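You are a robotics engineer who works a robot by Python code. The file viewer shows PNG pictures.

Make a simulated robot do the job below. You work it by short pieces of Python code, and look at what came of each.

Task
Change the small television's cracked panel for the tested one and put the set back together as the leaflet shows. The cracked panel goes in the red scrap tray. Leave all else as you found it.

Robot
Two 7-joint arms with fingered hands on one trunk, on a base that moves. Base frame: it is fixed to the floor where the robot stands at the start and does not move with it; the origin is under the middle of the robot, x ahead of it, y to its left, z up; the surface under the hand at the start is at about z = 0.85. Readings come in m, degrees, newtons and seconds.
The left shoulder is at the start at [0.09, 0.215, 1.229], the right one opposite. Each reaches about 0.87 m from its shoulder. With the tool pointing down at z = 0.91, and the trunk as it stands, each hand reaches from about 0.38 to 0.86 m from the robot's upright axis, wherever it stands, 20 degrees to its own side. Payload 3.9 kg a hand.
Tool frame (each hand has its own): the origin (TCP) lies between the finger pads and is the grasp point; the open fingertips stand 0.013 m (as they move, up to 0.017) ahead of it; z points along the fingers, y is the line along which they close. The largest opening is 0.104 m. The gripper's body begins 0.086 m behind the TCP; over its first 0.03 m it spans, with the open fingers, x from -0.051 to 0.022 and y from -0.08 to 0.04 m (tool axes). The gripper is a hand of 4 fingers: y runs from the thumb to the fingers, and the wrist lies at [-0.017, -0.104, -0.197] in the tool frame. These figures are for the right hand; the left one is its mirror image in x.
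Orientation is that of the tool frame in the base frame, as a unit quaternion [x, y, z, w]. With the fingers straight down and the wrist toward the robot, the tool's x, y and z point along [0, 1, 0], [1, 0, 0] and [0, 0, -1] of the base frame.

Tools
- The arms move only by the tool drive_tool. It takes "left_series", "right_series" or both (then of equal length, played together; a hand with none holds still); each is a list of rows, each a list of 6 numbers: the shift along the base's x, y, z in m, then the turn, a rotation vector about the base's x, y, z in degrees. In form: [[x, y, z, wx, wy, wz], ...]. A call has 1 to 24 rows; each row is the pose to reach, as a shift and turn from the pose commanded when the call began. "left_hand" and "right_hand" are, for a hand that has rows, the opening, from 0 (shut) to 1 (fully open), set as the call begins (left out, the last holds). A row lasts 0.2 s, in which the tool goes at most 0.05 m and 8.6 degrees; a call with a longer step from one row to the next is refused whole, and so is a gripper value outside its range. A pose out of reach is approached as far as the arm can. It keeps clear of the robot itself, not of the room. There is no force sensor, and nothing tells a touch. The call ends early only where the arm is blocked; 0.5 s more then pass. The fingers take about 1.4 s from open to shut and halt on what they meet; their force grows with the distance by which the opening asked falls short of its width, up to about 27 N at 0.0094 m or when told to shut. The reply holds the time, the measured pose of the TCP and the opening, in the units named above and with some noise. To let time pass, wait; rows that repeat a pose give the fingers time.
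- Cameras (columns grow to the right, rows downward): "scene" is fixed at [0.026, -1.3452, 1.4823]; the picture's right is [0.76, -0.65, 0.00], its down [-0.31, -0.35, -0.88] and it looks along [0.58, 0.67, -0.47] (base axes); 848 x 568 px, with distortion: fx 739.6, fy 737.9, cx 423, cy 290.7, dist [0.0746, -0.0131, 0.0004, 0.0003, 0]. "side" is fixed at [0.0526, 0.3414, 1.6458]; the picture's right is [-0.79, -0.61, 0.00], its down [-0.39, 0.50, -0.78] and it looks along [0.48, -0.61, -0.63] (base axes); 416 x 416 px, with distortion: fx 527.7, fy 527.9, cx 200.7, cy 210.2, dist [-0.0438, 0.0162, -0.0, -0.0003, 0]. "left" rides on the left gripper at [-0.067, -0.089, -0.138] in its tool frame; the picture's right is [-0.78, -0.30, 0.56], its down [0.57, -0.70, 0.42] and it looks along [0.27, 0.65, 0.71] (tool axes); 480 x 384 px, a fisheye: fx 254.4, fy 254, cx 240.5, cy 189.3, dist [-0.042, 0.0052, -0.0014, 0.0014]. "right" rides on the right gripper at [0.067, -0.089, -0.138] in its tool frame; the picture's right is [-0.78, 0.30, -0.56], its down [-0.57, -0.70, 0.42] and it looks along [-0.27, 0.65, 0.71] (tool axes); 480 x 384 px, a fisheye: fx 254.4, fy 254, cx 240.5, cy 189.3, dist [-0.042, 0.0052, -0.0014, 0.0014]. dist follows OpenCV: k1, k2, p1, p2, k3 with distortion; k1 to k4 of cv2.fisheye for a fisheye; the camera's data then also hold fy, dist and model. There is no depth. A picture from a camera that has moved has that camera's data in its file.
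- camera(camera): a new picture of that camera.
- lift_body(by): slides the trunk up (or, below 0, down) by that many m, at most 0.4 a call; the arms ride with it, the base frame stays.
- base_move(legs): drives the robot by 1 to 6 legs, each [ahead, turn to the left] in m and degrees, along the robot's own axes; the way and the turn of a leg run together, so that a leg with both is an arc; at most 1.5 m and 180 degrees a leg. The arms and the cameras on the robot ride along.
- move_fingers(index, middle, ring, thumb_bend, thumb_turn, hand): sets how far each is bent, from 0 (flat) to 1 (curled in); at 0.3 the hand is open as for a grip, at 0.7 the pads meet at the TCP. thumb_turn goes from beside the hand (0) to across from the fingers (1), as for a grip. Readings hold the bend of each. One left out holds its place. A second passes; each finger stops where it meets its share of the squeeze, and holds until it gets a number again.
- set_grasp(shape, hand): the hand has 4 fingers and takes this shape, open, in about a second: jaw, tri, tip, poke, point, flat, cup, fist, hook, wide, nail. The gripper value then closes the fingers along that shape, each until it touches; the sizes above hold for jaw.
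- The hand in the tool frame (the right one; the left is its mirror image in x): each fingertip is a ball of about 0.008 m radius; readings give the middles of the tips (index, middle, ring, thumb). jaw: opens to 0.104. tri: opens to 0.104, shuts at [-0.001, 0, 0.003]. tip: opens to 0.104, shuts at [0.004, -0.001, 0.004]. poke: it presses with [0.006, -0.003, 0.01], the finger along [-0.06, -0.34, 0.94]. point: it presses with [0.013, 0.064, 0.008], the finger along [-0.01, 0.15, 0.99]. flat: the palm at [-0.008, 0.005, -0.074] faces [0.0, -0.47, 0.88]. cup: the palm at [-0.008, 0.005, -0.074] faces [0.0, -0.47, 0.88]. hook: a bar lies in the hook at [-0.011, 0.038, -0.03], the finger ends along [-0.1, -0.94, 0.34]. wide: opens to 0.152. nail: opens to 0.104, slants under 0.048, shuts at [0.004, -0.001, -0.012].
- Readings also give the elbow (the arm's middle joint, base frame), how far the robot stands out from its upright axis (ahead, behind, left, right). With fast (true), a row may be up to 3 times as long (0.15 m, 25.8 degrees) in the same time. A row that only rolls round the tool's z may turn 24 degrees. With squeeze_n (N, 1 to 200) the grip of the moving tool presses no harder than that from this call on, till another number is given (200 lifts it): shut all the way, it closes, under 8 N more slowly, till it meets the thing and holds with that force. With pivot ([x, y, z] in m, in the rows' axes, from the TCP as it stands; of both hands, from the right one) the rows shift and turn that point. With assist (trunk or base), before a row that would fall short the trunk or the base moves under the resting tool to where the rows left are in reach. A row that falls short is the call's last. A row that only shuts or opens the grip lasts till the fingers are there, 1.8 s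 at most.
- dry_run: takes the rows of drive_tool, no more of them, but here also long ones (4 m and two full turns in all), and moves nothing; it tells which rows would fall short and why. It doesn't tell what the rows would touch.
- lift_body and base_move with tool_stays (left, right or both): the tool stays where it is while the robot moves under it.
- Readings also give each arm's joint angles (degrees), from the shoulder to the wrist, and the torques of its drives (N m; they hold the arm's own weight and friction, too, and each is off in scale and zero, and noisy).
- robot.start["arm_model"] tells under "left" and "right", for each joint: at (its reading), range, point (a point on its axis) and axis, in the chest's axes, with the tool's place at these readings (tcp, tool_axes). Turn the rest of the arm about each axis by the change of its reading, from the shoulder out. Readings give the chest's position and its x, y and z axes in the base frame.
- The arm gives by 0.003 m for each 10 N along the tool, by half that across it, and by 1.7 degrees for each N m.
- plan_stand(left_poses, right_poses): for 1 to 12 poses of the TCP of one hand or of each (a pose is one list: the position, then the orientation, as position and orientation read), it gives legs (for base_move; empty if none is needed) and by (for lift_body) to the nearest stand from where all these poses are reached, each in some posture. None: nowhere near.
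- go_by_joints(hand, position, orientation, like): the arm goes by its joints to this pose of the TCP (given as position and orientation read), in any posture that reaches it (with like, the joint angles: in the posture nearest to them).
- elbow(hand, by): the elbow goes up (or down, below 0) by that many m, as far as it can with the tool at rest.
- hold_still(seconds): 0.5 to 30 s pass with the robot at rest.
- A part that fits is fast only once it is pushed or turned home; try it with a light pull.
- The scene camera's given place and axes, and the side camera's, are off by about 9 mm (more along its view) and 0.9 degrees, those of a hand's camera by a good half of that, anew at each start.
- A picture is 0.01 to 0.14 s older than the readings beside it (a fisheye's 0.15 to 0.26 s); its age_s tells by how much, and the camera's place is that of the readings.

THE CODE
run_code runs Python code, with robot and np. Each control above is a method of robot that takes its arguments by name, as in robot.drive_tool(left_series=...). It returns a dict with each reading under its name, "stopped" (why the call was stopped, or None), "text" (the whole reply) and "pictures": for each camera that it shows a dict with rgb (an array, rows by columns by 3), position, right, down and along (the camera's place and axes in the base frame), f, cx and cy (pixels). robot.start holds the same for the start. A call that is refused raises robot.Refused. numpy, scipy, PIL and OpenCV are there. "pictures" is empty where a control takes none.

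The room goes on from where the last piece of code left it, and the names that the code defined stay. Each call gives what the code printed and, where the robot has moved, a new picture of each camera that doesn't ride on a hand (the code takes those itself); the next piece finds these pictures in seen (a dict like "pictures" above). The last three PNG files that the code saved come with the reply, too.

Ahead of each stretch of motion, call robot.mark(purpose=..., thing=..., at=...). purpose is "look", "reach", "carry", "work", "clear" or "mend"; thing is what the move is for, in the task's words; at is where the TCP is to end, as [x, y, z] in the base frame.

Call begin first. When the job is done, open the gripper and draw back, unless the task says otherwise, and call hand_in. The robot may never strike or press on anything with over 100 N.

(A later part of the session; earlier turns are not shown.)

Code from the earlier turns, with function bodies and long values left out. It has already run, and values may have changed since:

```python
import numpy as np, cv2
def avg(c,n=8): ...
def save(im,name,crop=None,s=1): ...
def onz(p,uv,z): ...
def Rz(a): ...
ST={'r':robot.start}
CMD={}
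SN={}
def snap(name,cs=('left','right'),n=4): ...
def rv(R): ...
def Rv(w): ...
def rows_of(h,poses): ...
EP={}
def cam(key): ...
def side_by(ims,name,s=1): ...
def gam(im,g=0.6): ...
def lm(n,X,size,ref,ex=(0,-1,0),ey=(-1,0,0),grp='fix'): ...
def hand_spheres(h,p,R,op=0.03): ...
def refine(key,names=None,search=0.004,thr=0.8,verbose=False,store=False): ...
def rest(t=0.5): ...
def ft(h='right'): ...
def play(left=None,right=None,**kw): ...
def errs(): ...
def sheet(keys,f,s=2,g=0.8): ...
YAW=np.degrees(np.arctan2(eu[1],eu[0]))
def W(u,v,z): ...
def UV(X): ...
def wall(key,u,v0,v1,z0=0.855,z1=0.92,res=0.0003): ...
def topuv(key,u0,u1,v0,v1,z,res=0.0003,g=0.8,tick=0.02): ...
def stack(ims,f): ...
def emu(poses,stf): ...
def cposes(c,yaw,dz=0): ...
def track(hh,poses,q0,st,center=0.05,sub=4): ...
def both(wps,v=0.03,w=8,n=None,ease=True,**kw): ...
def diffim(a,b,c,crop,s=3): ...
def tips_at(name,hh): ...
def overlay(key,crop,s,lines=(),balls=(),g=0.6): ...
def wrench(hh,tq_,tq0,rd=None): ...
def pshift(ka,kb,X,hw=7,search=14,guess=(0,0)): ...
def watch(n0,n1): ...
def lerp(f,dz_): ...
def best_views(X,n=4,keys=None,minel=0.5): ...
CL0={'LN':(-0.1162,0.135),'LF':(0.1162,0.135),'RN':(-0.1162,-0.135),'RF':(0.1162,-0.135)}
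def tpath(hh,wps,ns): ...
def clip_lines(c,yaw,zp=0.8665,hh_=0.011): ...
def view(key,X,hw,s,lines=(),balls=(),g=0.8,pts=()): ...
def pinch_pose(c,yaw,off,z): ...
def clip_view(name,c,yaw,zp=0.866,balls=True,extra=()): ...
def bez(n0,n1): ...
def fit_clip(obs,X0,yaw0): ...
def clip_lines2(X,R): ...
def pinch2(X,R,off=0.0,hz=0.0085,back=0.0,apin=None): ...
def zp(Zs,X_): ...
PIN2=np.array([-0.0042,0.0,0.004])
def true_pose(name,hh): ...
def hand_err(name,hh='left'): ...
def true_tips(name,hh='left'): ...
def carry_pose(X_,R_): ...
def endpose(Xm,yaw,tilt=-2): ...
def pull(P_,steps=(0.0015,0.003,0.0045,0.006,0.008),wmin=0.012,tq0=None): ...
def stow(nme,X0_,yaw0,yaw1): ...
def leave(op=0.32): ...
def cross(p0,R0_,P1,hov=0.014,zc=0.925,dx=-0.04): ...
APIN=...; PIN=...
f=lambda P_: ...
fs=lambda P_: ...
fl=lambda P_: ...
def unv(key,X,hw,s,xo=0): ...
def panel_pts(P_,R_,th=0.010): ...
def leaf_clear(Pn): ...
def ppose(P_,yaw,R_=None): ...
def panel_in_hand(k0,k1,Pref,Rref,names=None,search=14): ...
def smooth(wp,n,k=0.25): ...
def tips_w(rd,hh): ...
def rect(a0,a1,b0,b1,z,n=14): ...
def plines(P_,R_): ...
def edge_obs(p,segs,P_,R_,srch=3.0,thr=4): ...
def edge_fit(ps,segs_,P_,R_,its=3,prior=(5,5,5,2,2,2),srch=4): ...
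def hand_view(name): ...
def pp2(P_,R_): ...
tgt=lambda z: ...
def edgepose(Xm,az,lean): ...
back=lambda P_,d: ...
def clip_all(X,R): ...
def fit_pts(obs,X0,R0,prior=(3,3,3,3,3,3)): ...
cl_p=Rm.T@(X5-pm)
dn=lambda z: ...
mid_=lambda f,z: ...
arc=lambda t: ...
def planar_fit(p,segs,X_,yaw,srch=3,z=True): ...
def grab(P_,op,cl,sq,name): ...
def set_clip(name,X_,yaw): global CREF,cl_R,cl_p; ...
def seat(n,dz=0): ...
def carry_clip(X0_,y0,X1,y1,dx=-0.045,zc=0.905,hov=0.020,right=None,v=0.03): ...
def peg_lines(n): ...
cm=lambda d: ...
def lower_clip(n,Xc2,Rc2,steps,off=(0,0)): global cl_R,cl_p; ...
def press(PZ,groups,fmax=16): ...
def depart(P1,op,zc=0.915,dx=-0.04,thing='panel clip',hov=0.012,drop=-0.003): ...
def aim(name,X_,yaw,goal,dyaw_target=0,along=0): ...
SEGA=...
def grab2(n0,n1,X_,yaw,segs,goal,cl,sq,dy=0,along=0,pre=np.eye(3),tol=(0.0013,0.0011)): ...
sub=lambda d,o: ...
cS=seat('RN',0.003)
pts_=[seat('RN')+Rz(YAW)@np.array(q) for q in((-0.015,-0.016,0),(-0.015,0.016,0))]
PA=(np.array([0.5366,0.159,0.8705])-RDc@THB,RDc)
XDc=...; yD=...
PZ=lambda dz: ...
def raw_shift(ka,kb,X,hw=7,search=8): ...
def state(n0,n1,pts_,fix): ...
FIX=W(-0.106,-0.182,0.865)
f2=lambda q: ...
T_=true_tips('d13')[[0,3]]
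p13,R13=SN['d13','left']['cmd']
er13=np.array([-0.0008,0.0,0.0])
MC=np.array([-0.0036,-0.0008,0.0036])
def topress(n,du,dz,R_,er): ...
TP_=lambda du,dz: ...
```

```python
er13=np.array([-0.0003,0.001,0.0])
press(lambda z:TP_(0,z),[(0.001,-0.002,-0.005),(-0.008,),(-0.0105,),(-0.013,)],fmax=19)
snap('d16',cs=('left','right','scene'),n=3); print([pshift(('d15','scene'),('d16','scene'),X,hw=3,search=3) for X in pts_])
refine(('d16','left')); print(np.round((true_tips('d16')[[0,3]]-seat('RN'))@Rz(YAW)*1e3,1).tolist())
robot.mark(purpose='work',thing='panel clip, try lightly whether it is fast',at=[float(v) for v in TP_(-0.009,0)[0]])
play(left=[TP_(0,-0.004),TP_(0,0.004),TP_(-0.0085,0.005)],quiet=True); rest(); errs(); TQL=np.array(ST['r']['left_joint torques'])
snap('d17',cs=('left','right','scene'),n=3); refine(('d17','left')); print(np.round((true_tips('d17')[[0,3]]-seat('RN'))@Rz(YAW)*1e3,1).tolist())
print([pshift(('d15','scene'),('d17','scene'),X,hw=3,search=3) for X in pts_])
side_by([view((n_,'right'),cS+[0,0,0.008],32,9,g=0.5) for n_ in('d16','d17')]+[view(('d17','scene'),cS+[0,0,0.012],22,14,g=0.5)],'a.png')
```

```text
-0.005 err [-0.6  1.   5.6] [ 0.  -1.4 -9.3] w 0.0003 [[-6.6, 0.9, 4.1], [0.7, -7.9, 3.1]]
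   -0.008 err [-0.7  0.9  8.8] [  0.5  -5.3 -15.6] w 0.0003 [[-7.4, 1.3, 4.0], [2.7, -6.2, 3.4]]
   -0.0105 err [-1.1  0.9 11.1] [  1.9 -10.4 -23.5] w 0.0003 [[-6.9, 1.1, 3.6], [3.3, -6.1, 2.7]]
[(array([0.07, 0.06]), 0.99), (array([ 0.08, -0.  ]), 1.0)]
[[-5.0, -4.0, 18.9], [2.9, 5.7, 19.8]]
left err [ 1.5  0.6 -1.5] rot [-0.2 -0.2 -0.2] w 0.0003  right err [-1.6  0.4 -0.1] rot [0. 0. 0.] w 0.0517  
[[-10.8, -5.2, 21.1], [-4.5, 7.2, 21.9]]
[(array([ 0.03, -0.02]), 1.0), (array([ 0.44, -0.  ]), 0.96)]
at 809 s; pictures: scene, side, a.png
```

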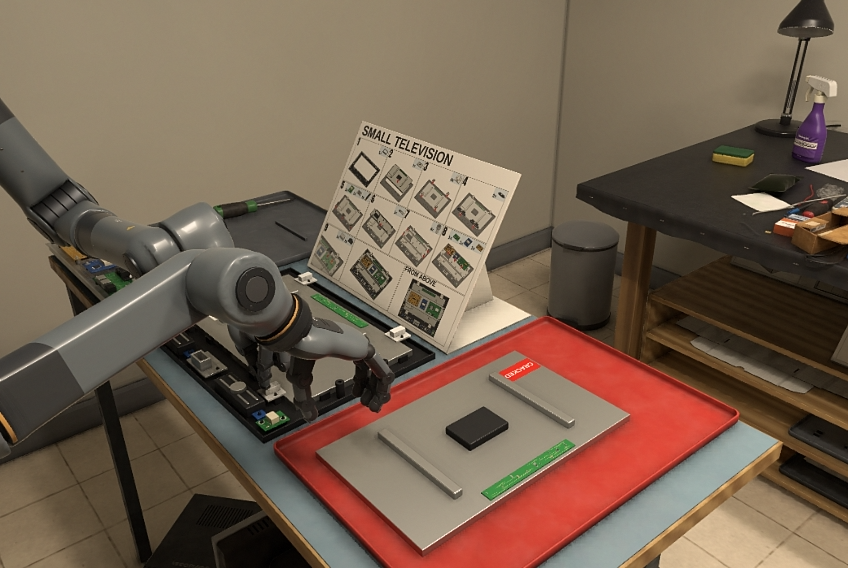

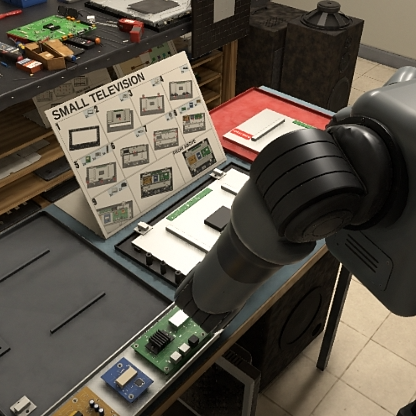

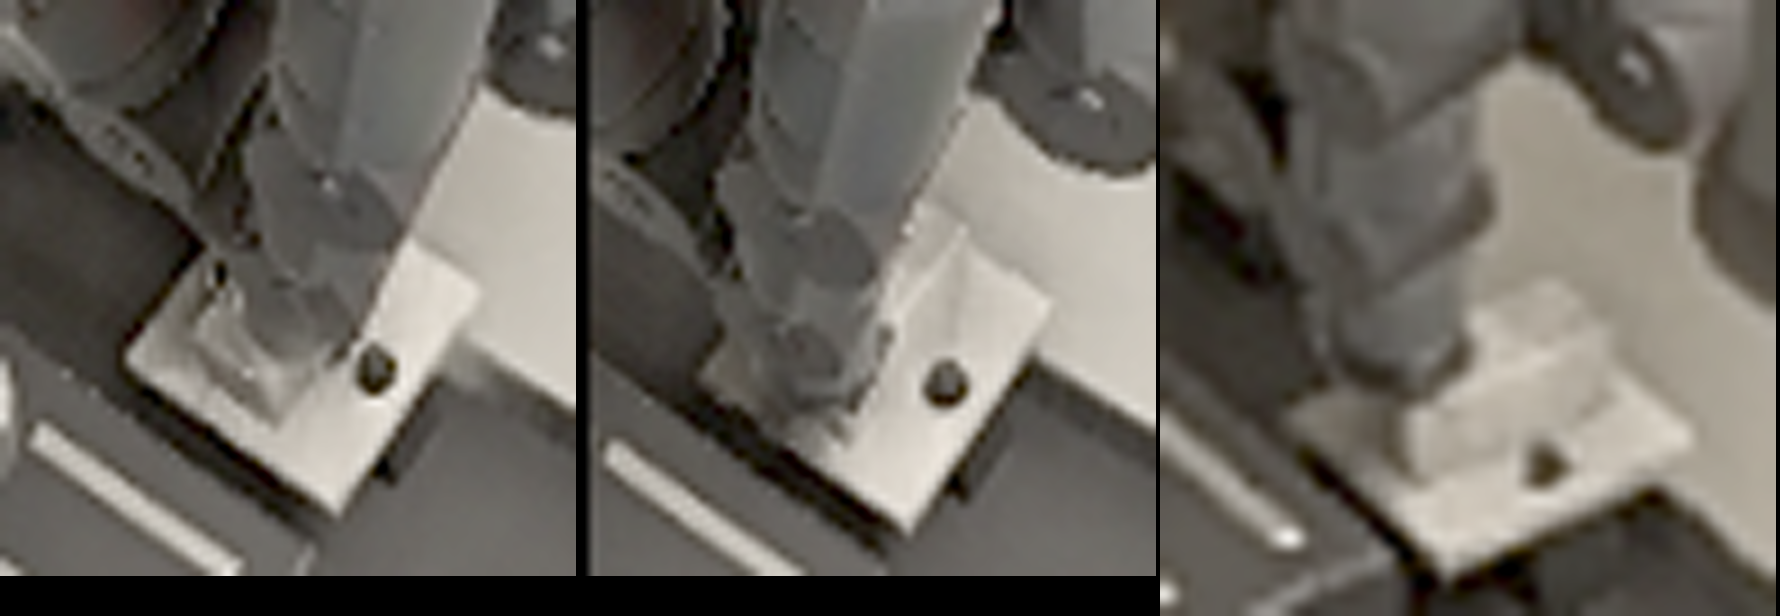

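```python
pin_=[seat('RN')+Rz(YAW)@np.array(q) for q in((0.015,-0.016,0),(0,-0.011,0.001))]
for i,g in enumerate([(0.0035,0.001),(-0.001,),(-0.0025,)]):
    press(lambda z:TP_(-0.0112,z),[g]); rest(); n_='d18_%d'%i; snap(n_,cs=('left','right','scene'),n=3)
    c_=state('d17',n_,pin_,FIX); print('     right cam',[pshift(('d17','right'),(n_,'right'),X,hw=5,search=5)[0] for X in pin_])
    if c_[1]<-0.4: break
refine((n_,'left')); print(np.round((true_tips(n_)[[0,3]]-seat('RN'))@Rz(YAW)*1e3,1).tolist())
side_by([view((n_,'right'),cS+[0,0,0.008],32,9,g=0.5),view((n_,'left'),cS+[0,0,0.008],36,8,g=0.5),view((n_,'scene'),cS+[0,0,0.012],22,14,g=0.5)],'a.png')
```

```text
0.001 err [-0.4  1.3 -0.2] [-0.9 -1.2 -1.8] w 0.0003 [[-7.1, 2.1, 4.1], [2.3, -8.2, 3.2]]
     clip px [0.02 0.02] hand view px [-0.11 -0.17] (1 mm up = [0.67 0.45] )
     right cam [array([0.06, 0.06]), array([ 0.04, -0.06])]
   -0.001 err [-0.7  0.9  1.3] [-0.6 -1.4 -5.4] w 0.0003 [[-7.1, 2.1, 4.1], [2.3, -8.2, 3.2]]
     clip px [0.02 0.02] hand view px [-0.07 -0.2 ] (1 mm up = [0.67 0.45] )
     right cam [array([0.33, 0.02]), array([ 0.35, -0.06])]
   -0.0025 err [0.1 2.1 2. ] [-1.2 -3.6 -8.6] w 0.0003 [[-7.1, 2.1, 4.1], [2.3, -8.2, 3.2]]
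     clip px [0.04 0.01] hand view px [-0.35 -0.4 ] (1 mm up = [0.67 0.45] )
     right cam [array([0.51, 0.09]), array([ 0.6 , -0.01])]
[[-13.9, -4.5, 16.6], [-7.6, 7.9, 17.4]]
at 814 s; pictures: scene, side, a.png
```

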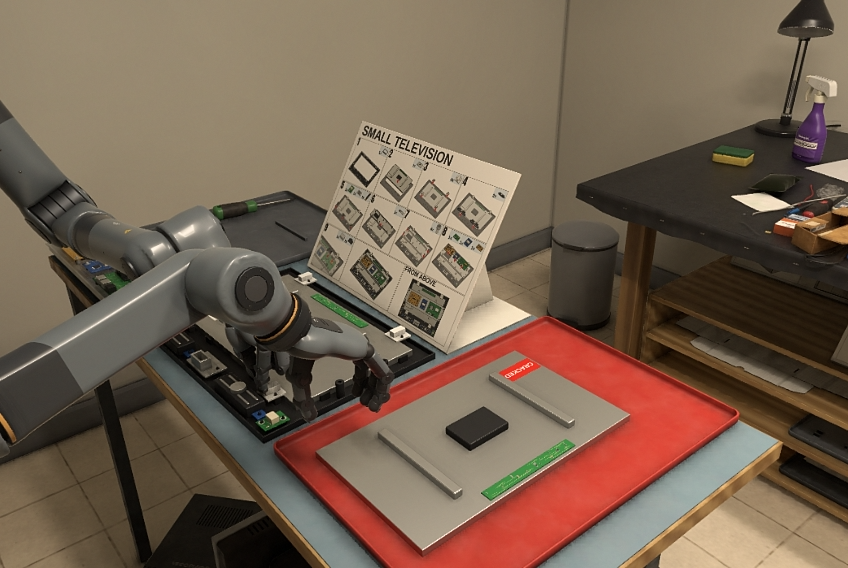

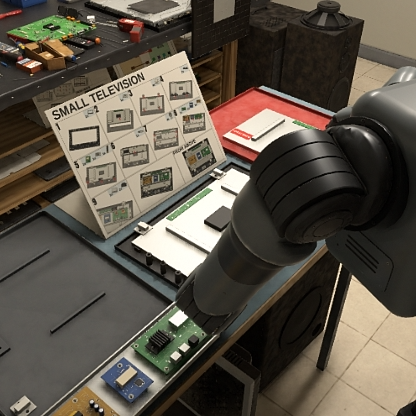

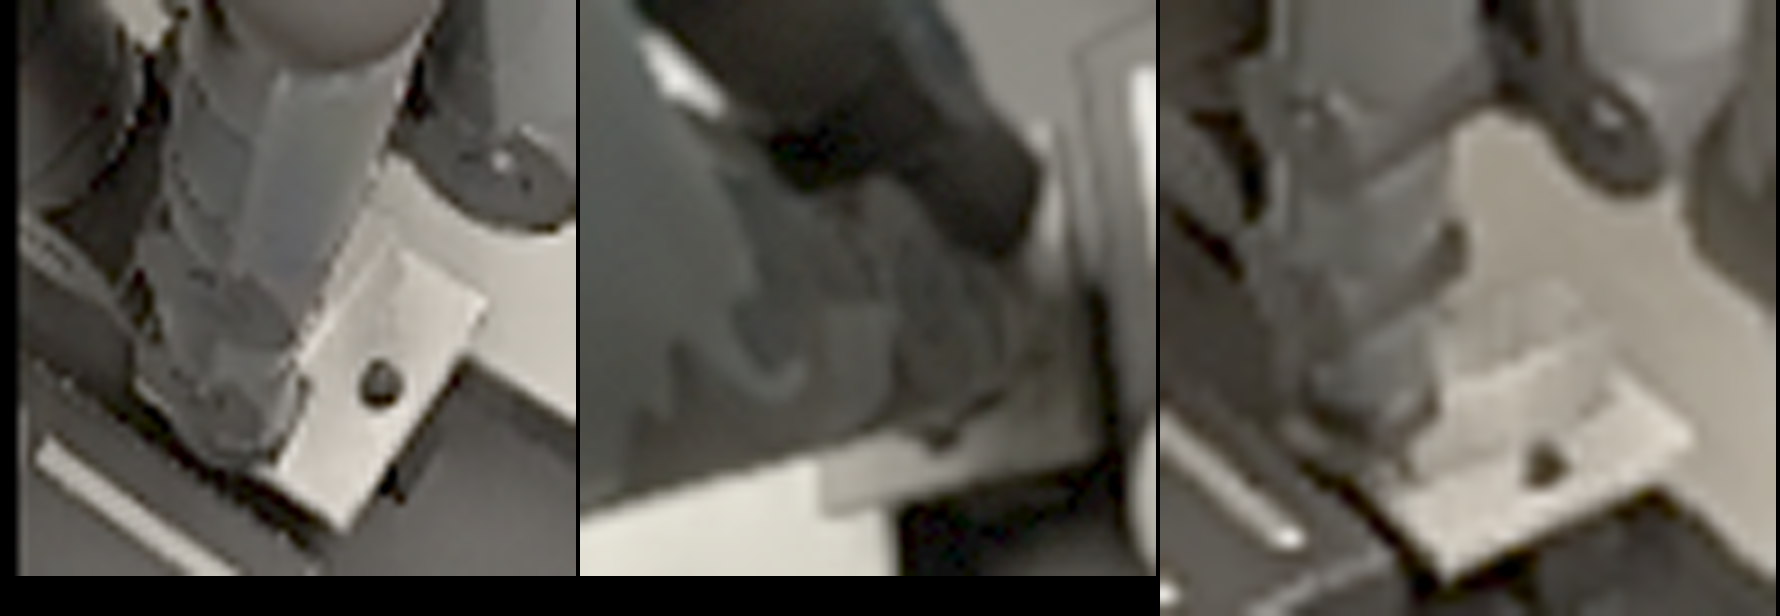

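```python
import inspect
from PIL import Image
p=robot.camera(camera='scene')['pictures']['scene']; Image.fromarray(p['rgb']).resize((1272,852),Image.LANCZOS).save('sc.png')
p=robot.camera(camera='side')['pictures']['side']; Image.fromarray(p['rgb']).resize((1040,1040),Image.LANCZOS).save('sd.png')
print(SEGA); print(PIN,PIN2,MC,APIN); print(CL0)
print([k for k in SN.keys()][-40:])
```

```text
[((-0.015, -0.014, -0.001), (-0.015, 0.014, -0.001), 10, 0), ((-0.014, -0.016, 0), (-0.008, -0.016, 0), 3, 0), ((-0.014, 0.016, -0.001), (-0.01, 0.016, -0.001), 3, 0)]
[-0.0042  0.      0.0037] [-0.0042  0.      0.004 ] [-0.0036 -0.0008  0.0036] 19
{'LN': (-0.1162, 0.135), 'LF': (0.1162, 0.135), 'RN': (-0.1162, -0.135), 'RF': (0.1162, -0.135)}
[('d9', 'right'), ('d9', 'scene'), ('d10', 'left'), ('d10', 'right'), ('d10', 'scene'), ('d11', 'left'), ('d11', 'right'), ('d12', 'left'), ('d12', 'right'), ('d12', 'scene'), ('d13', 'left'), ('d13', 'right'), ('d13', 'scene'), ('d14_0', 'left'), ('d14_0', 'scene'), ('d14_0', 'right'), ('d14_1', 'left'), ('d14_1', 'scene'), ('d14_1', 'right'), ('d14_2', 'left'), ('d14_2', 'scene'), ('d14_2', 'right'), ('d15', 'left'), ('d15', 'right'), ('d15', 'scene'), ('d16', 'left'), ('d16', 'right'), ('d16', 'scene'), ('d17', 'left'), ('d17', 'right'), ('d17', 'scene'), ('d18_0', 'left'), ('d18_0', 'right'), ('d18_0', 'scene'), ('d18_1', 'left'), ('d18_1', 'right'), ('d18_1', 'scene'), ('d18_2', 'left'), ('d18_2', 'right'), ('d18_2', 'scene')]
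at 814 s; pictures: sc.png, sd.png
```

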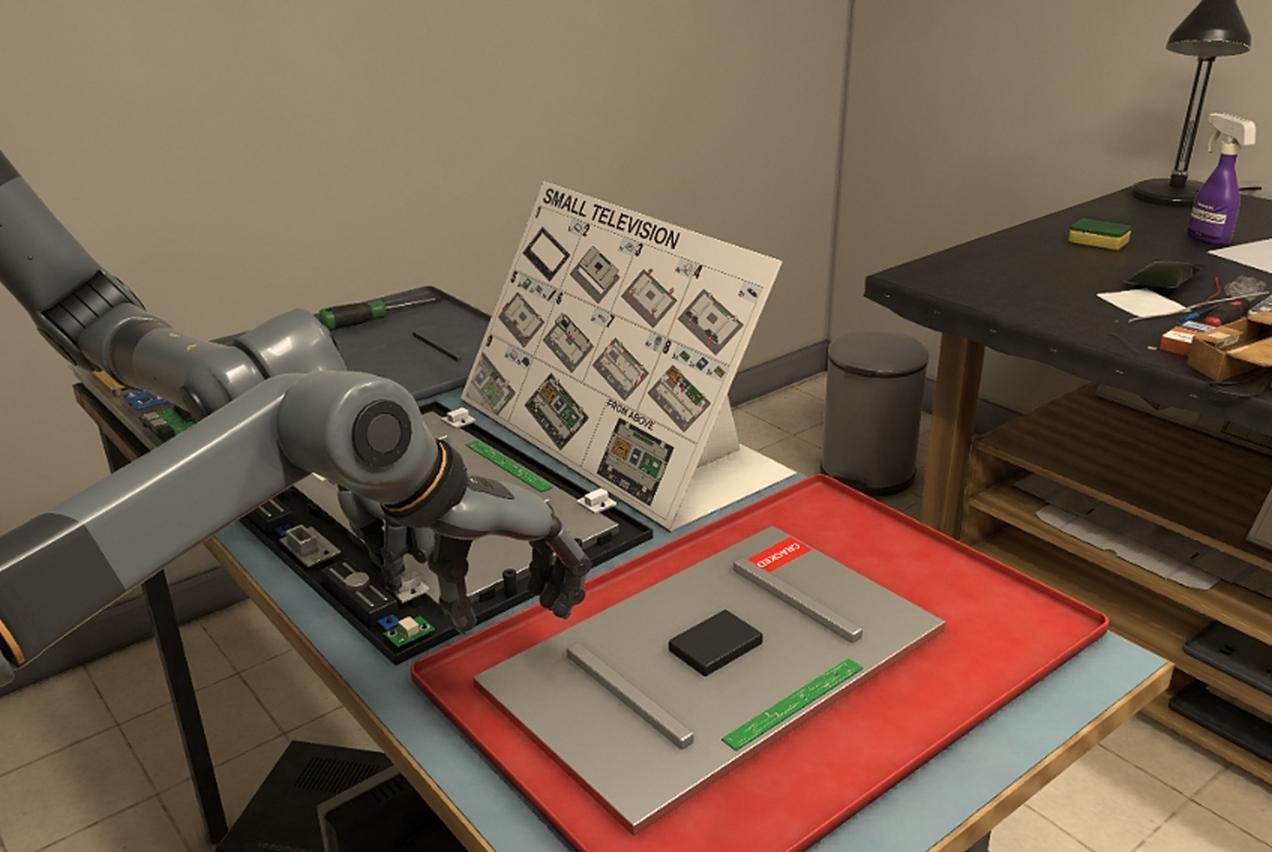

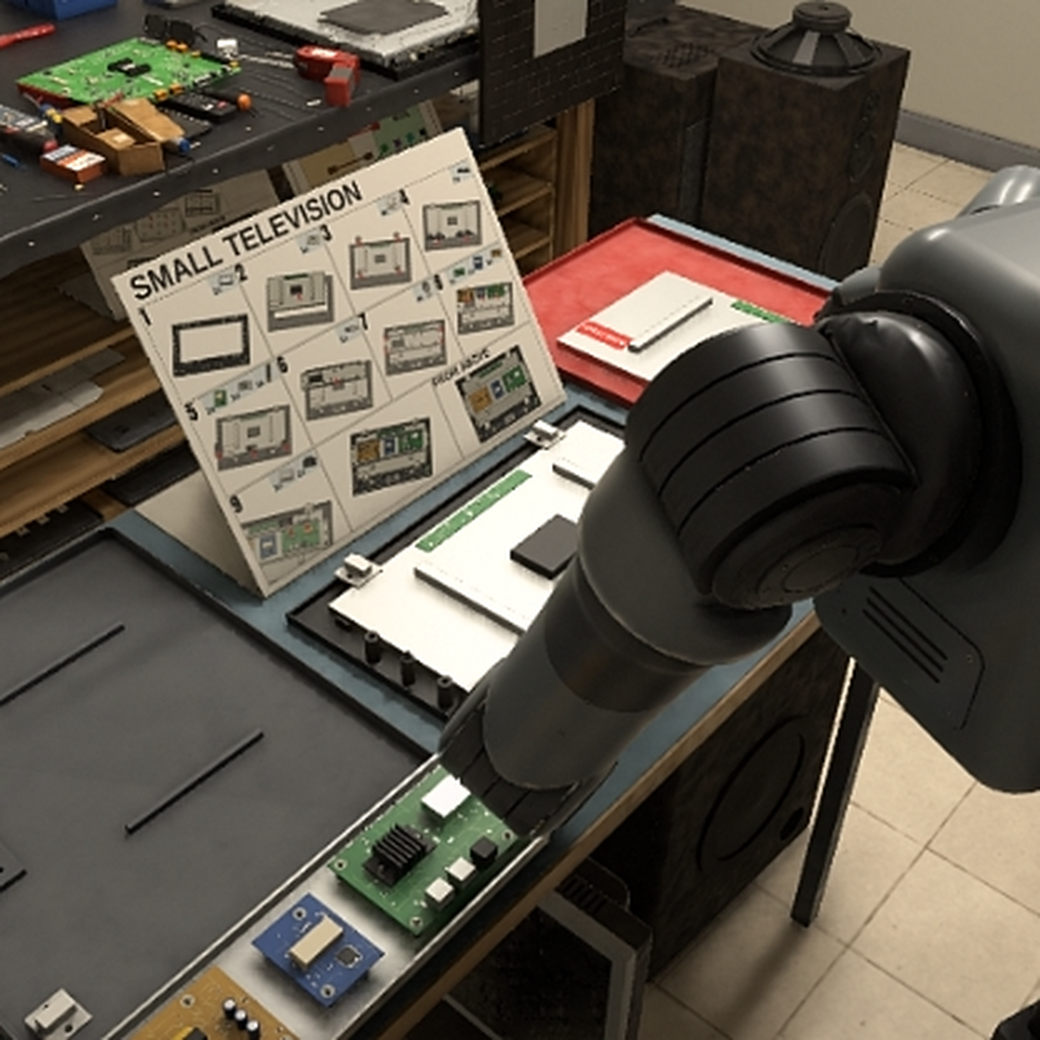

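```python
p0,R0_=CMD['left']
robot.mark(purpose='clear',thing='panel clip',at=[float(v) for v in p0+[0,0,0.02]])
play(left=[(p0+[0,0,0.008],R0_),(p0+[0,0,0.02],R0_)],quiet=True)
def travel(P1,op,zc=0.925,dx=0.0,thing='panel clip',hov=0.012,purpose='reach',**kw):
    robot.mark(purpose=purpose,thing=thing,at=[float(v) for v in P1[0]])
    p0,R0_=CMD['left']; d_=rv(P1[1]@R0_.T); xy=lambda f:p0[:2]*(1-f)+P1[0][:2]*f+np.array([dx,0])*np.sin(np.pi*f)
    wp=[((*xy(f),z),g*np.linalg.norm(d_)) for f,z,g in((0,p0[2],0),(0.05,max(zc-0.004,p0[2]),0.04),(0.3,zc+0.004,0.33),(0.6,zc+0.004,0.68),(0.92,zc-0.005,0.97),(1,P1[0][2]+hov+0.008,1),(1,P1[0][2]+hov,1))]
    d=np.linalg.norm(P1[0][:2]-p0[:2])+0.06; n=int(min(24,max(8,np.ceil(d/0.036*1.2),np.ceil(np.linalg.norm(d_)/6))))
    S_=[(np.array(p_),Rv(d_/max(np.linalg.norm(d_),1e-9)*a_)@R0_) for p_,a_ in smooth(wp,n,0.2)]
    rr=robot.dry_run(left_series=rows_of('left',S_+[P1] if len(S_)<24 else S_[1:]+[P1])); print(n,rr['text'][:22],'leaflet',round(min(leaf_clear(hand_spheres('left',*w)[0][i:i+1])-hand_spheres('left',*w)[1][i] for w in S_ for i in range(17)),3),'step',round(max(np.linalg.norm(a_[0]-b_[0]) for a_,b_ in zip(S_,S_[1:])),3))
    if not rr['text'].startswith('every'): print(rr['text']); return False
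    play(left=S_,lh=op,quiet=True,**kw); rest(); errs(); ft('left'); return True
ok=travel(PA,0.22,zc=0.935,dx=0.03,hov=0.016)
if ok:
    snap('e0',cs=('left','scene'),n=4); refine(('e0','left'),verbose=True)
    XDc2,yD2=planar_fit(cam(('e0','left')),SEGA,XDc,yD)
    print(np.round(true_tips('e0'),4))
    Image.fromarray(view(('e0','left'),XDc2,90,5,lines=clip_lines(XDc2,yD2,0.8565,0.0102),balls=true_tips('e0')[[0,3]])).save('a.png')
    save(gam(SN['e0','left']['rgb'],0.8),'b.png',s=2)
```

```text
24 every row is in reach
 leaflet 0.185 step 0.04
left err [ 0.7  0.1 -0.4] rot [ 0.1 -0.4 -0. ] w 0.0194  right err [-1.7 -0.2 -0.6] rot [0. 0. 0.] w 0.0517  
[[-7.6, 17.3, 4.1], [10.8, -3.6, -45.5], [29.9, -6.6, -54.5], [-0.3, -20.5, 3.7]] [0.61, 0.93, 0.95, 0.62, 1.0] 0.0194
('e0', 'left') 4 [ 0.1  3.  -0.5] [ 0.06  0.08 -0.01] med 0.24
16 clip [0.5505 0.1586 0.8565] yaw 89.3 med 0.12
[[0.5752 0.165  0.8829]
 [0.5518 0.1773 0.9332]
 [0.5443 0.1949 0.9425]
 [0.5369 0.1623 0.8844]]
at 821 s; pictures: scene, side, a.png, b.png
```

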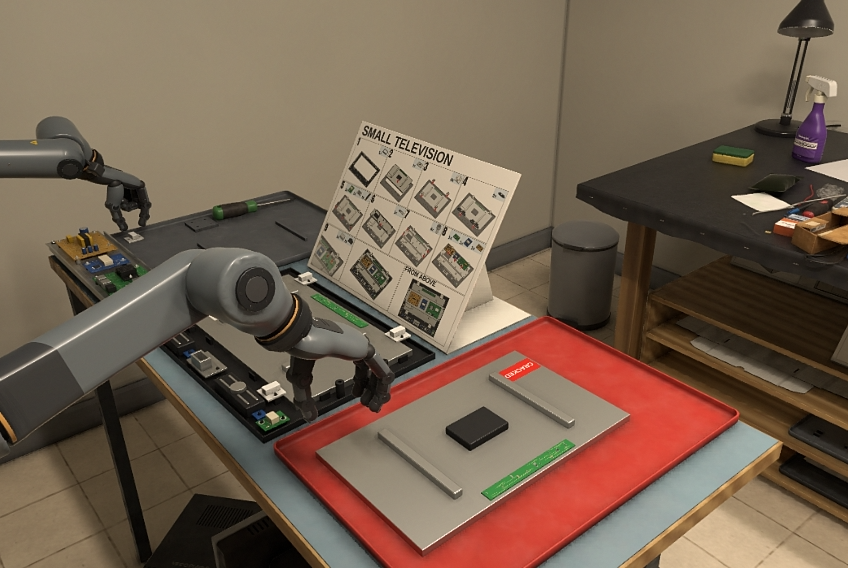

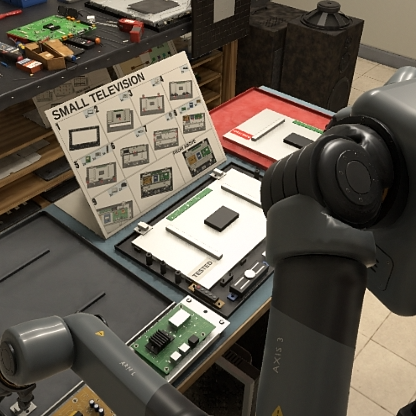

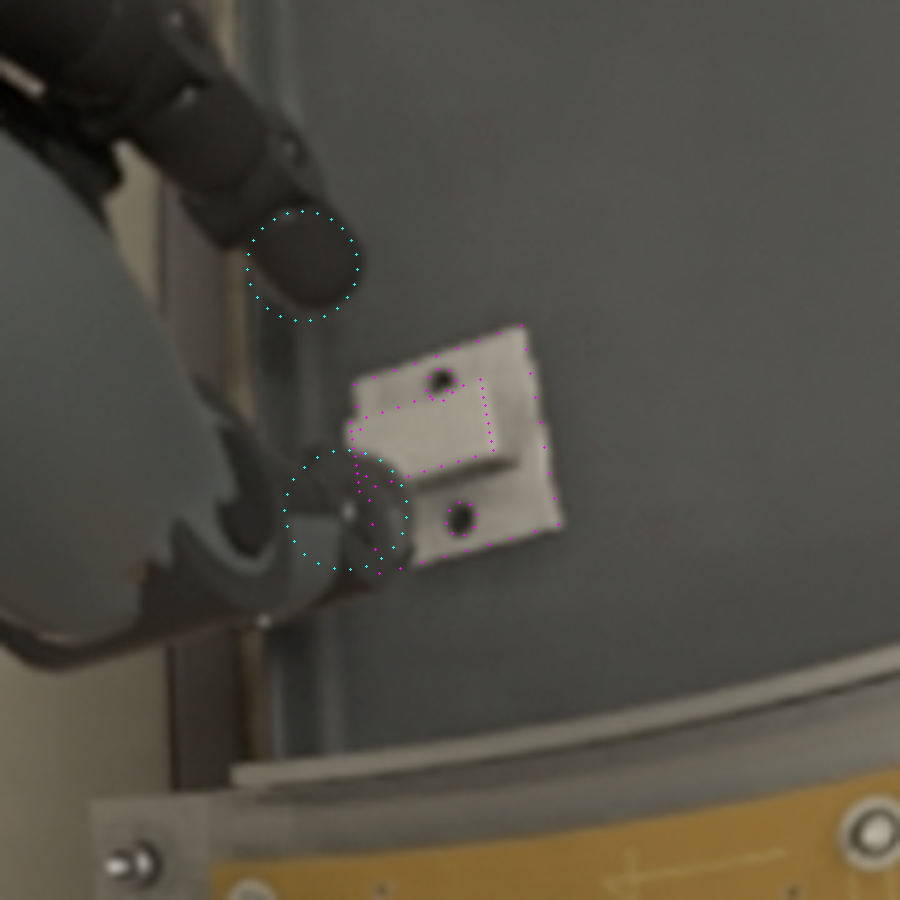

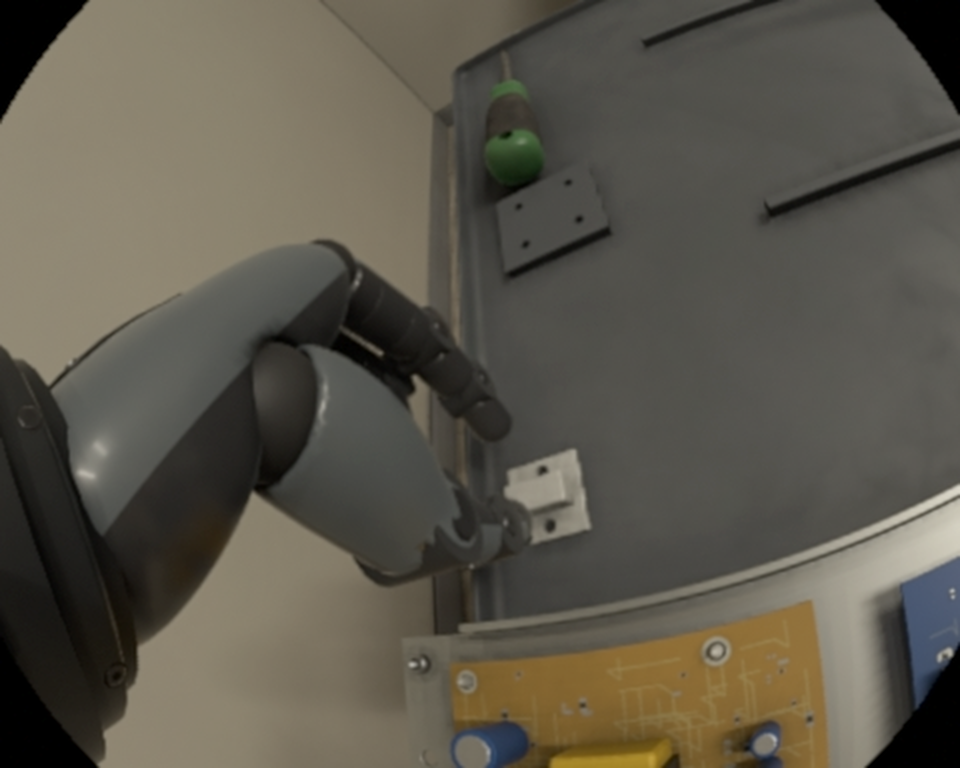

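```python
Tt=true_tips('e0')[3]; pc,Rc=CMD['left']
PT_=lambda X:(pc+np.array(X)-Tt,Rc)
robot.mark(purpose='work',thing='panel clip',at=[float(v) for v in PT_((0.5556,0.1586,0.8655))[0]])
TQL=ST['r']['left_joint torques']
play(left=[PT_(X) for X in((0.5366,0.1600,0.878),(0.5366,0.1586,0.872),(0.540,0.1586,0.8690),(0.5466,0.1586,0.866),(0.5526,0.1586,0.8655),(0.5556,0.1586,0.8655))],quiet=True); rest(); errs()
print(wrench('left',ST['r']['left_joint torques'],TQL))
snap('e1',cs=('left','scene'),n=4); EP['e1','left']=EP['e0','left'].copy(); refine(('e1','left'),verbose=True)
print(np.round(true_tips('e1'),4))
XDg=np.array([0.5696,0.1586,0.8565])
Image.fromarray(view(('e1','left'),XDg,70,6,lines=clip_lines(XDg,yD2,0.8565,0.0102),balls=true_tips('e1')[[0,3]])).save('a.png')
```

```text
left err [-0.3  0.2 -0.6] rot [ 0.3 -0.3 -0.1] w 0.0228  right err [-1.7 -0.2 -0.7] rot [0. 0. 0.] w 0.0517  
[ 2.7  0.5 -2.1]
('e1', 'left') 4 [ 0.2  2.1 -1.2] [ 0.05  0.13 -0.02] med 0.34
[[0.5929 0.1605 0.8629]
 [0.5696 0.1727 0.9133]
 [0.562  0.1903 0.9227]
 [0.555  0.1578 0.8668]]
at 823 s; pictures: scene, side, a.png
```

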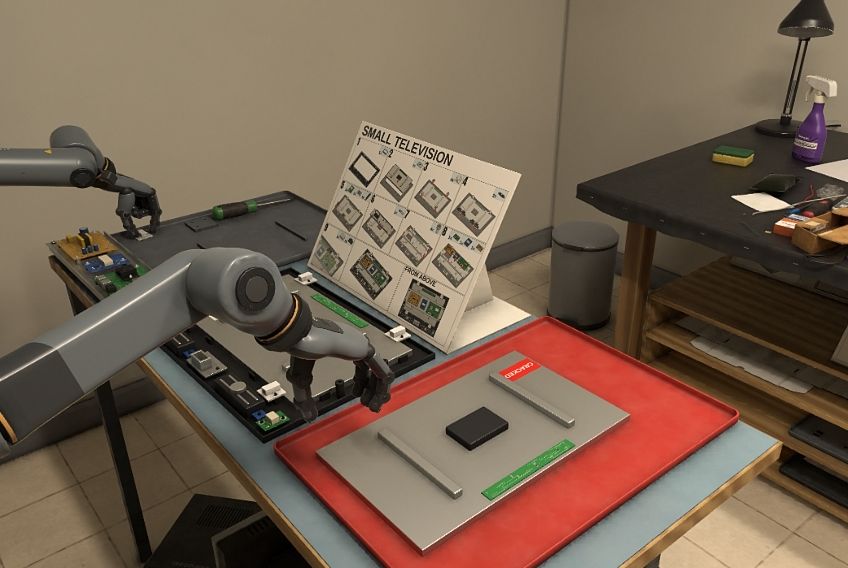

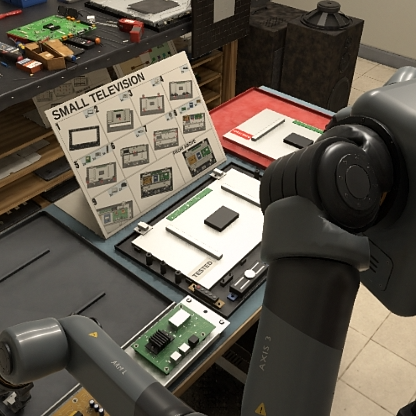

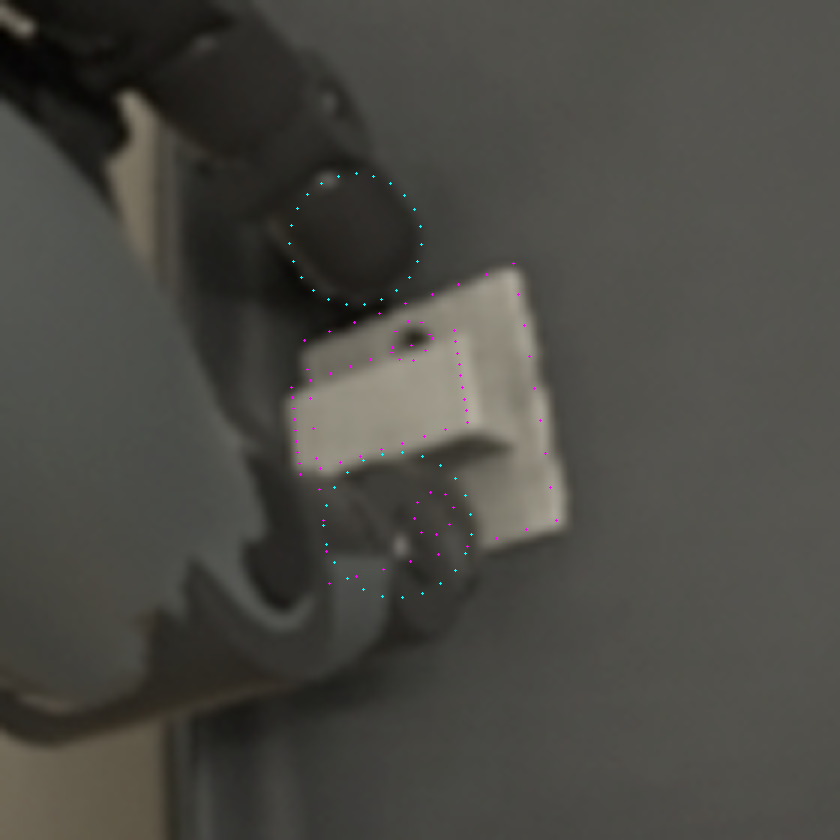

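```python
ft('left')
XD1,yD1=planar_fit(cam(('e1','left')),[SEGA[0],SEGA[1],((-0.014,0.016,-0.001),(-0.011,0.016,-0.001),2,0)],XDg,yD2)
Pg,sh=aim('e1',XD1,yD1,(0.003,0,0.0078),3,-90)
print(Pg[0],np.round(rv(Pg[1]@CMD['left'][1].T),1))
print(np.round(true_pose('e1','left')[1],3))
for nm in ('d9','d10','d11','d12','d13'):
    if (nm,'left') in SN: print(nm,np.round(np.array(SN[nm,'left']['rd']['left_fingertips'])[[0,3]]*1e3,1).tolist(),SN[nm,'left']['rd']['left_width'])
```

```text
[[-7.6, 17.3, 4.1], [10.8, -3.6, -45.5], [29.9, -6.6, -54.5], [-0.4, -20.2, 1.4]] [0.61, 0.93, 0.95, 0.6, 1.0] 0.0228
15 clip [0.5688 0.1581 0.8565] yaw 90.6 med 0.1
   tips [[2.2, -24.1, 6.4], [-0.1, 13.9, 10.3]] shift [-5.1  1.9 -0.6] turn -0.5
[0.56969533 0.16287585 0.86895448] [-0.   0.  -0.5]
[[-0.257  0.966 -0.031]
 [ 0.966  0.258  0.006]
 [ 0.013 -0.029 -0.999]]
d9 [[-7.1, 7.3, 2.8], [0.5, -15.7, 2.8]] 0.0113
d10 [[-6.6, 8.6, 2.6], [0.5, -14.8, 3.1]] 0.0095
d11 [[-7.9, 15.5, 3.5], [0.6, -16.3, 2.6]] 0.0206
d12 [[-8.1, 14.2, 4.3], [-0.2, -14.7, 2.4]] 0.017
d13 [[-8.0, 14.9, 4.3], [0.2, -13.9, 2.8]] 0.0168
at 823 s; pictures: none, as the robot has not moved
```

```python
robot.mark(purpose='reach',thing='panel clip',at=[float(v) for v in Pg[0]])
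Pg1=(Pg[0]+[0.002,0,0.0003],Pg[1])
play(left=[(Pg1[0]+[0.001,0,0.002],Pg1[1]),(Pg1[0]+[0,0,0.0018],Pg1[1])],lh=0.155,quiet=True); ft('left')
play(left=[Pg1],quiet=True); ft('left')
play(left=[Pg1],lh=0.02,squeeze_n=9,quiet=True); rest(); errs(); ft('left')
snap('e2',cs=('left','scene'),n=4); EP['e2','left']=EP['e1','left'].copy(); refine(('e2','left'),verbose=True)
XD2,yD3=planar_fit(cam(('e2','left')),SEGA,XD1+[0.002,0,0],yD1)
print(np.round((true_tips('e2')[[0,3]]-XD2)@Rz(yD3)*1e3,1).tolist())
Image.fromarray(view(('e2','left'),XD2,60,7,lines=clip_lines(XD2,yD3,0.8565,0.0102),balls=true_tips('e2')[[0,3]])).save('a.png')
```

```text
[[-7.5, 13.1, 3.9], [10.8, -3.6, -45.5], [29.9, -6.6, -54.5], [-0.1, -16.8, 2.9]] [0.66, 0.93, 0.95, 0.63, 1.0] 0.0163
[[-7.5, 13.1, 3.9], [11.2, -3.0, -46.4], [29.9, -6.6, -54.5], [-0.1, -16.8, 2.9]] [0.66, 0.93, 0.95, 0.64, 1.0] 0.0161
left err [ 1.   0.2 -0.6] rot [ 0.1 -0.5  0. ] w 0.0105  right err [-2.8  0.6  0.8] rot [0. 0. 0.] w 0.0517  
[[-8.7, 9.0, 2.8], [11.9, -2.8, -50.4], [30.2, -7.1, -59.6], [0.8, -12.6, 2.2]] [0.7, 0.96, 0.98, 0.66, 1.0] 0.0105
('e2', 'left') 4 [ 0.2  2.9 -0.4] [0.05 0.09 0.01] med 0.27
16 clip [0.5701 0.1583 0.8565] yaw 87.3 med 0.2
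[[2.4, -13.3, 8.6], [5.0, 10.1, 9.9]]
at 826 s; pictures: scene, side, a.png
```

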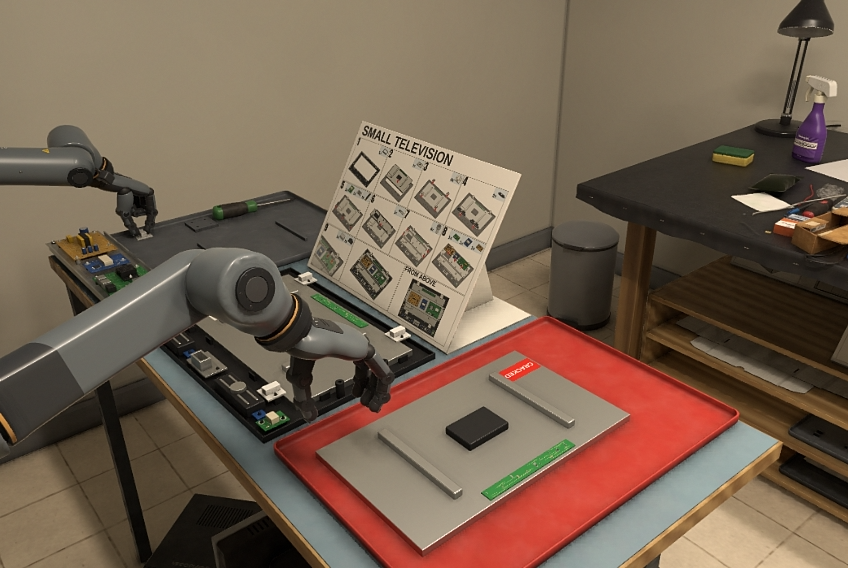

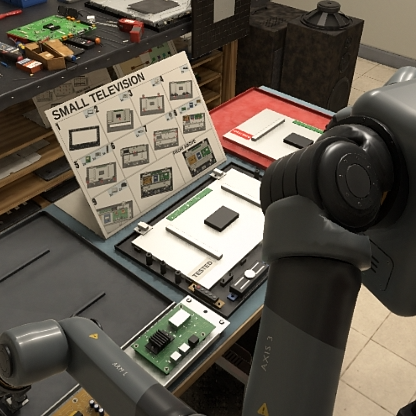

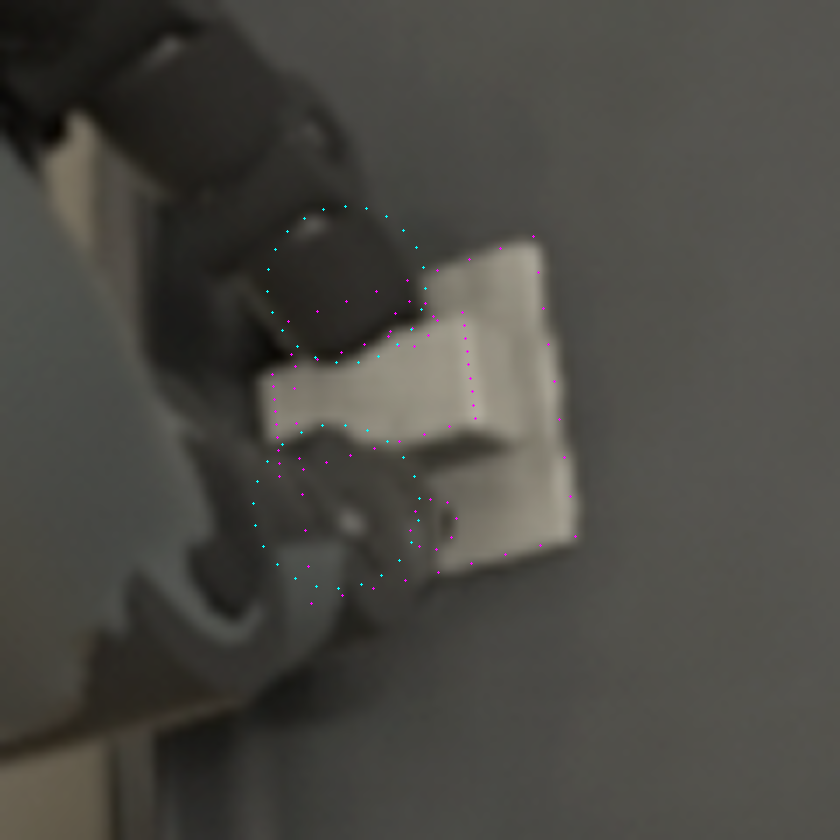

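```python
print(CREF,np.round(cl_p*1e3,1))
ks=[k_ for k_ in SN if k_[1]=='left' and k_[0][0] in 'cd'][-30:]
for k_ in ks:
    rd=SN[k_]['rd']; print(k_[0],np.round(rd['left_position'],4) if 'left_position' in rd else '',np.round(np.array(rd['left_fingertips'])[[0,3]]*1e3,1).tolist(),rd['left_width'])
```

```text
('d2', array([0.60122388, 0.1375028 , 0.8565    ]), np.float64(0.7292754888346786)) [-11.1  -3.8  13.6]
c3 [ 0.5747 -0.2842  0.8865] [[-12.1, 60.1, 2.2], [0.9, -59.1, 0.9]] 0.0952
c4 [ 0.5736 -0.2816  0.8997] [[-10.9, 50.3, 4.4], [-0.1, -51.7, 3.0]] 0.0906
c5 [ 0.5733 -0.2798  0.8772] [[-12.3, 66.0, -2.3], [-0.2, -67.8, -3.5]] 0.119
c6 [ 0.5754 -0.2808  0.8769] [[-11.6, 56.4, 1.1], [-0.6, -61.6, -0.1]] 0.1033
c8 [ 0.5761 -0.2805  0.8948] [[-12.2, 55.1, 2.8], [-2.1, -62.9, -1.3]] 0.103
c9 [0.4567 0.1493 0.8781] [[-12.2, 55.1, 2.8], [-0.6, -63.1, -1.0]] 0.1035
c11 [0.4552 0.1491 0.8647] [[-13.3, 65.5, 0.2], [1.2, -74.5, -4.8]] 0.1252
d1 [0.6088 0.1378 0.8818] [[-7.9, 18.1, 4.8], [-0.7, -20.2, 2.4]] 0.0221
d2o [0.614  0.133  0.8684] [[-7.9, 18.1, 4.8], [-0.7, -20.2, 2.4]] 0.0221
d2 [0.6129 0.1365 0.8688] [[-7.9, 13.1, 5.0], [-0.1, -15.2, 2.8]] 0.011
d3 [ 0.459  -0.5426  0.898 ] [[-7.9, 13.1, 5.0], [0.2, -14.5, 3.4]] 0.0111
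d4 [ 0.4599 -0.5439  0.8887] [[-7.9, 13.1, 5.0], [0.2, -14.5, 3.4]] 0.0111
d5 [ 0.4598 -0.5446  0.8779] [[-8.0, 12.7, 4.6], [0.4, -15.8, 3.8]] 0.0118
d6 [ 0.4598 -0.5444  0.8823] [[-8.0, 12.7, 4.6], [0.4, -15.8, 3.8]] 0.0112
d7 [ 0.4606 -0.5443  0.8789] [[-8.0, 12.7, 4.6], [0.4, -15.8, 3.8]] 0.0112
d8 [ 0.4624 -0.5442  0.8799] [[-8.2, 9.8, 3.5], [-0.1, -15.0, 3.0]] 0.0107
d9 [ 0.4637 -0.5464  0.8784] [[-7.1, 7.3, 2.8], [0.5, -15.7, 2.8]] 0.0113
d10 [ 0.4655 -0.545   0.8825] [[-6.6, 8.6, 2.6], [0.5, -14.8, 3.1]] 0.0095
d11 [ 0.4636 -0.5426  0.8775] [[-7.9, 15.5, 3.5], [0.6, -16.3, 2.6]] 0.0206
d12 [ 0.4635 -0.5431  0.878 ] [[-8.1, 14.2, 4.3], [-0.2, -14.7, 2.4]] 0.017
d13 [ 0.4627 -0.5434  0.8773] [[-8.0, 14.9, 4.3], [0.2, -13.9, 2.8]] 0.0168
d14_0 [ 0.4626 -0.5433  0.8773] [[-8.0, 14.9, 4.3], [0.2, -13.9, 2.8]] 0.0171
d14_1 [ 0.4626 -0.5431  0.8774] [[-8.0, 14.9, 4.3], [0.2, -13.9, 2.8]] 0.0171
d14_2 [ 0.4641 -0.5413  0.8789] [[-8.0, 14.9, 4.3], [0.2, -13.9, 2.8]] 0.0171
d15 [ 0.4543 -0.5409  0.8899] [[-7.2, 3.9, 4.3], [0.3, -6.1, 3.2]] 0.0003
d16 [ 0.4522 -0.5427  0.8877] [[-6.9, 1.1, 3.6], [3.3, -6.1, 2.7]] 0.0003
d17 [ 0.4463 -0.5428  0.8906] [[-7.1, 2.1, 4.1], [2.3, -8.2, 3.2]] 0.0003
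d18_0 [ 0.4417 -0.542   0.8879] [[-7.1, 2.1, 4.1], [2.3, -8.2, 3.2]] 0.0003
d18_1 [ 0.4415 -0.5424  0.8874] [[-7.1, 2.1, 4.1], [2.3, -8.2, 3.2]] 0.0003
d18_2 [ 0.4421 -0.5412  0.8866] [[-7.1, 2.1, 4.1], [2.3, -8.2, 3.2]] 0.0003
at 826 s; pictures: none, as the robot has not moved
```

```python
ims=[]
for nm in ('d2','d3','e2'):
    im=gam(SN[nm,'left']['rgb'],0.6)[205:305,205:315]; ims.append(cv2.resize(im,None,fx=5,fy=5,interpolation=cv2.INTER_CUBIC))
side_by(ims,'a.png')
pt,Rt=true_pose('e2','left'); print(np.round(Rt.T@(XD2-pt)*1e3,1), ST['r']['left_bend'], SN['d2','left']['rd']['left_bend'])
pp=avg('side',6); save(gam(pp['rgb'],0.7),'b.png',crop=(0,356,70,416),s=12)
save(gam(SN['e2','scene']['rgb'],0.7),'c.png',crop=(110,195,180,255),s=12)
print(ST['r']['text'])
```

```text
[-7.1 -4.2 11.8] [0.7, 0.96, 0.98, 0.66, 1.0] [0.65, 0.96, 0.98, 0.65, 1.0]
time_s: 825.6
left_position: [0.5727, 0.1631, 0.8687]
left_orientation: [0.612, 0.791, -0.007, -0.011]
left_width: 0.0105
left_shape: tip
left_bend: [0.7, 0.96, 0.98, 0.66, 1.0]
left_fingertips: [[-0.0087, 0.009, 0.0028], [0.0119, -0.0028, -0.0504], [0.0302, -0.0071, -0.0596], [0.0008, -0.0126, 0.0022]]
left_joint angles: [-45.5, 35.0, 20.8, 114.8, 25.5, -47.8, 33.7]
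left_joint torques: [-1.9, 6.31, 5.8, 5.59, -0.63, 0.34, 0.05]
left_elbow: [0.1296, 0.1317, 1.1349]
right_position: [0.4372, -0.7244, 0.9508]
right_orientation: [0.766, 0.643, 0.0, 0.0]
right_width: 0.0517
right_shape: jaw
right_bend: [0.5, 0.5, 0.5, 0.5, 1.0]
right_fingertips: [[0.01, 0.033, 0.0043], [-0.0113, 0.0343, 0.0042], [-0.0322, 0.034, 0.0], [0.0006, -0.0349, 0.0031]]
right_joint angles: [-0.5, 46.4, -15.7, 120.7, 33.2, -64.8, 19.3]
right_joint torques: [9.3, 6.41, 6.62, 5.15, -0.87, 0.72, 0.08]
right_elbow: [-0.0131, -0.6869, 1.0941]
trunk travel left (down, up): [-0.753, 0.187]
robot x, y, heading: [0.0831, -0.2574, -24.6]
stands out: [0.593, 0.237, 0.649, 0.507]
chest position: [0.0798, -0.259, 1.3005]
chest axes: [[0.9085, -0.4178, 0.0001], [0.4178, 0.9085, 0.0003], [-0.0002, -0.0002, 1.0]]
at 826 s; pictures: a.png, b.png, c.png
```

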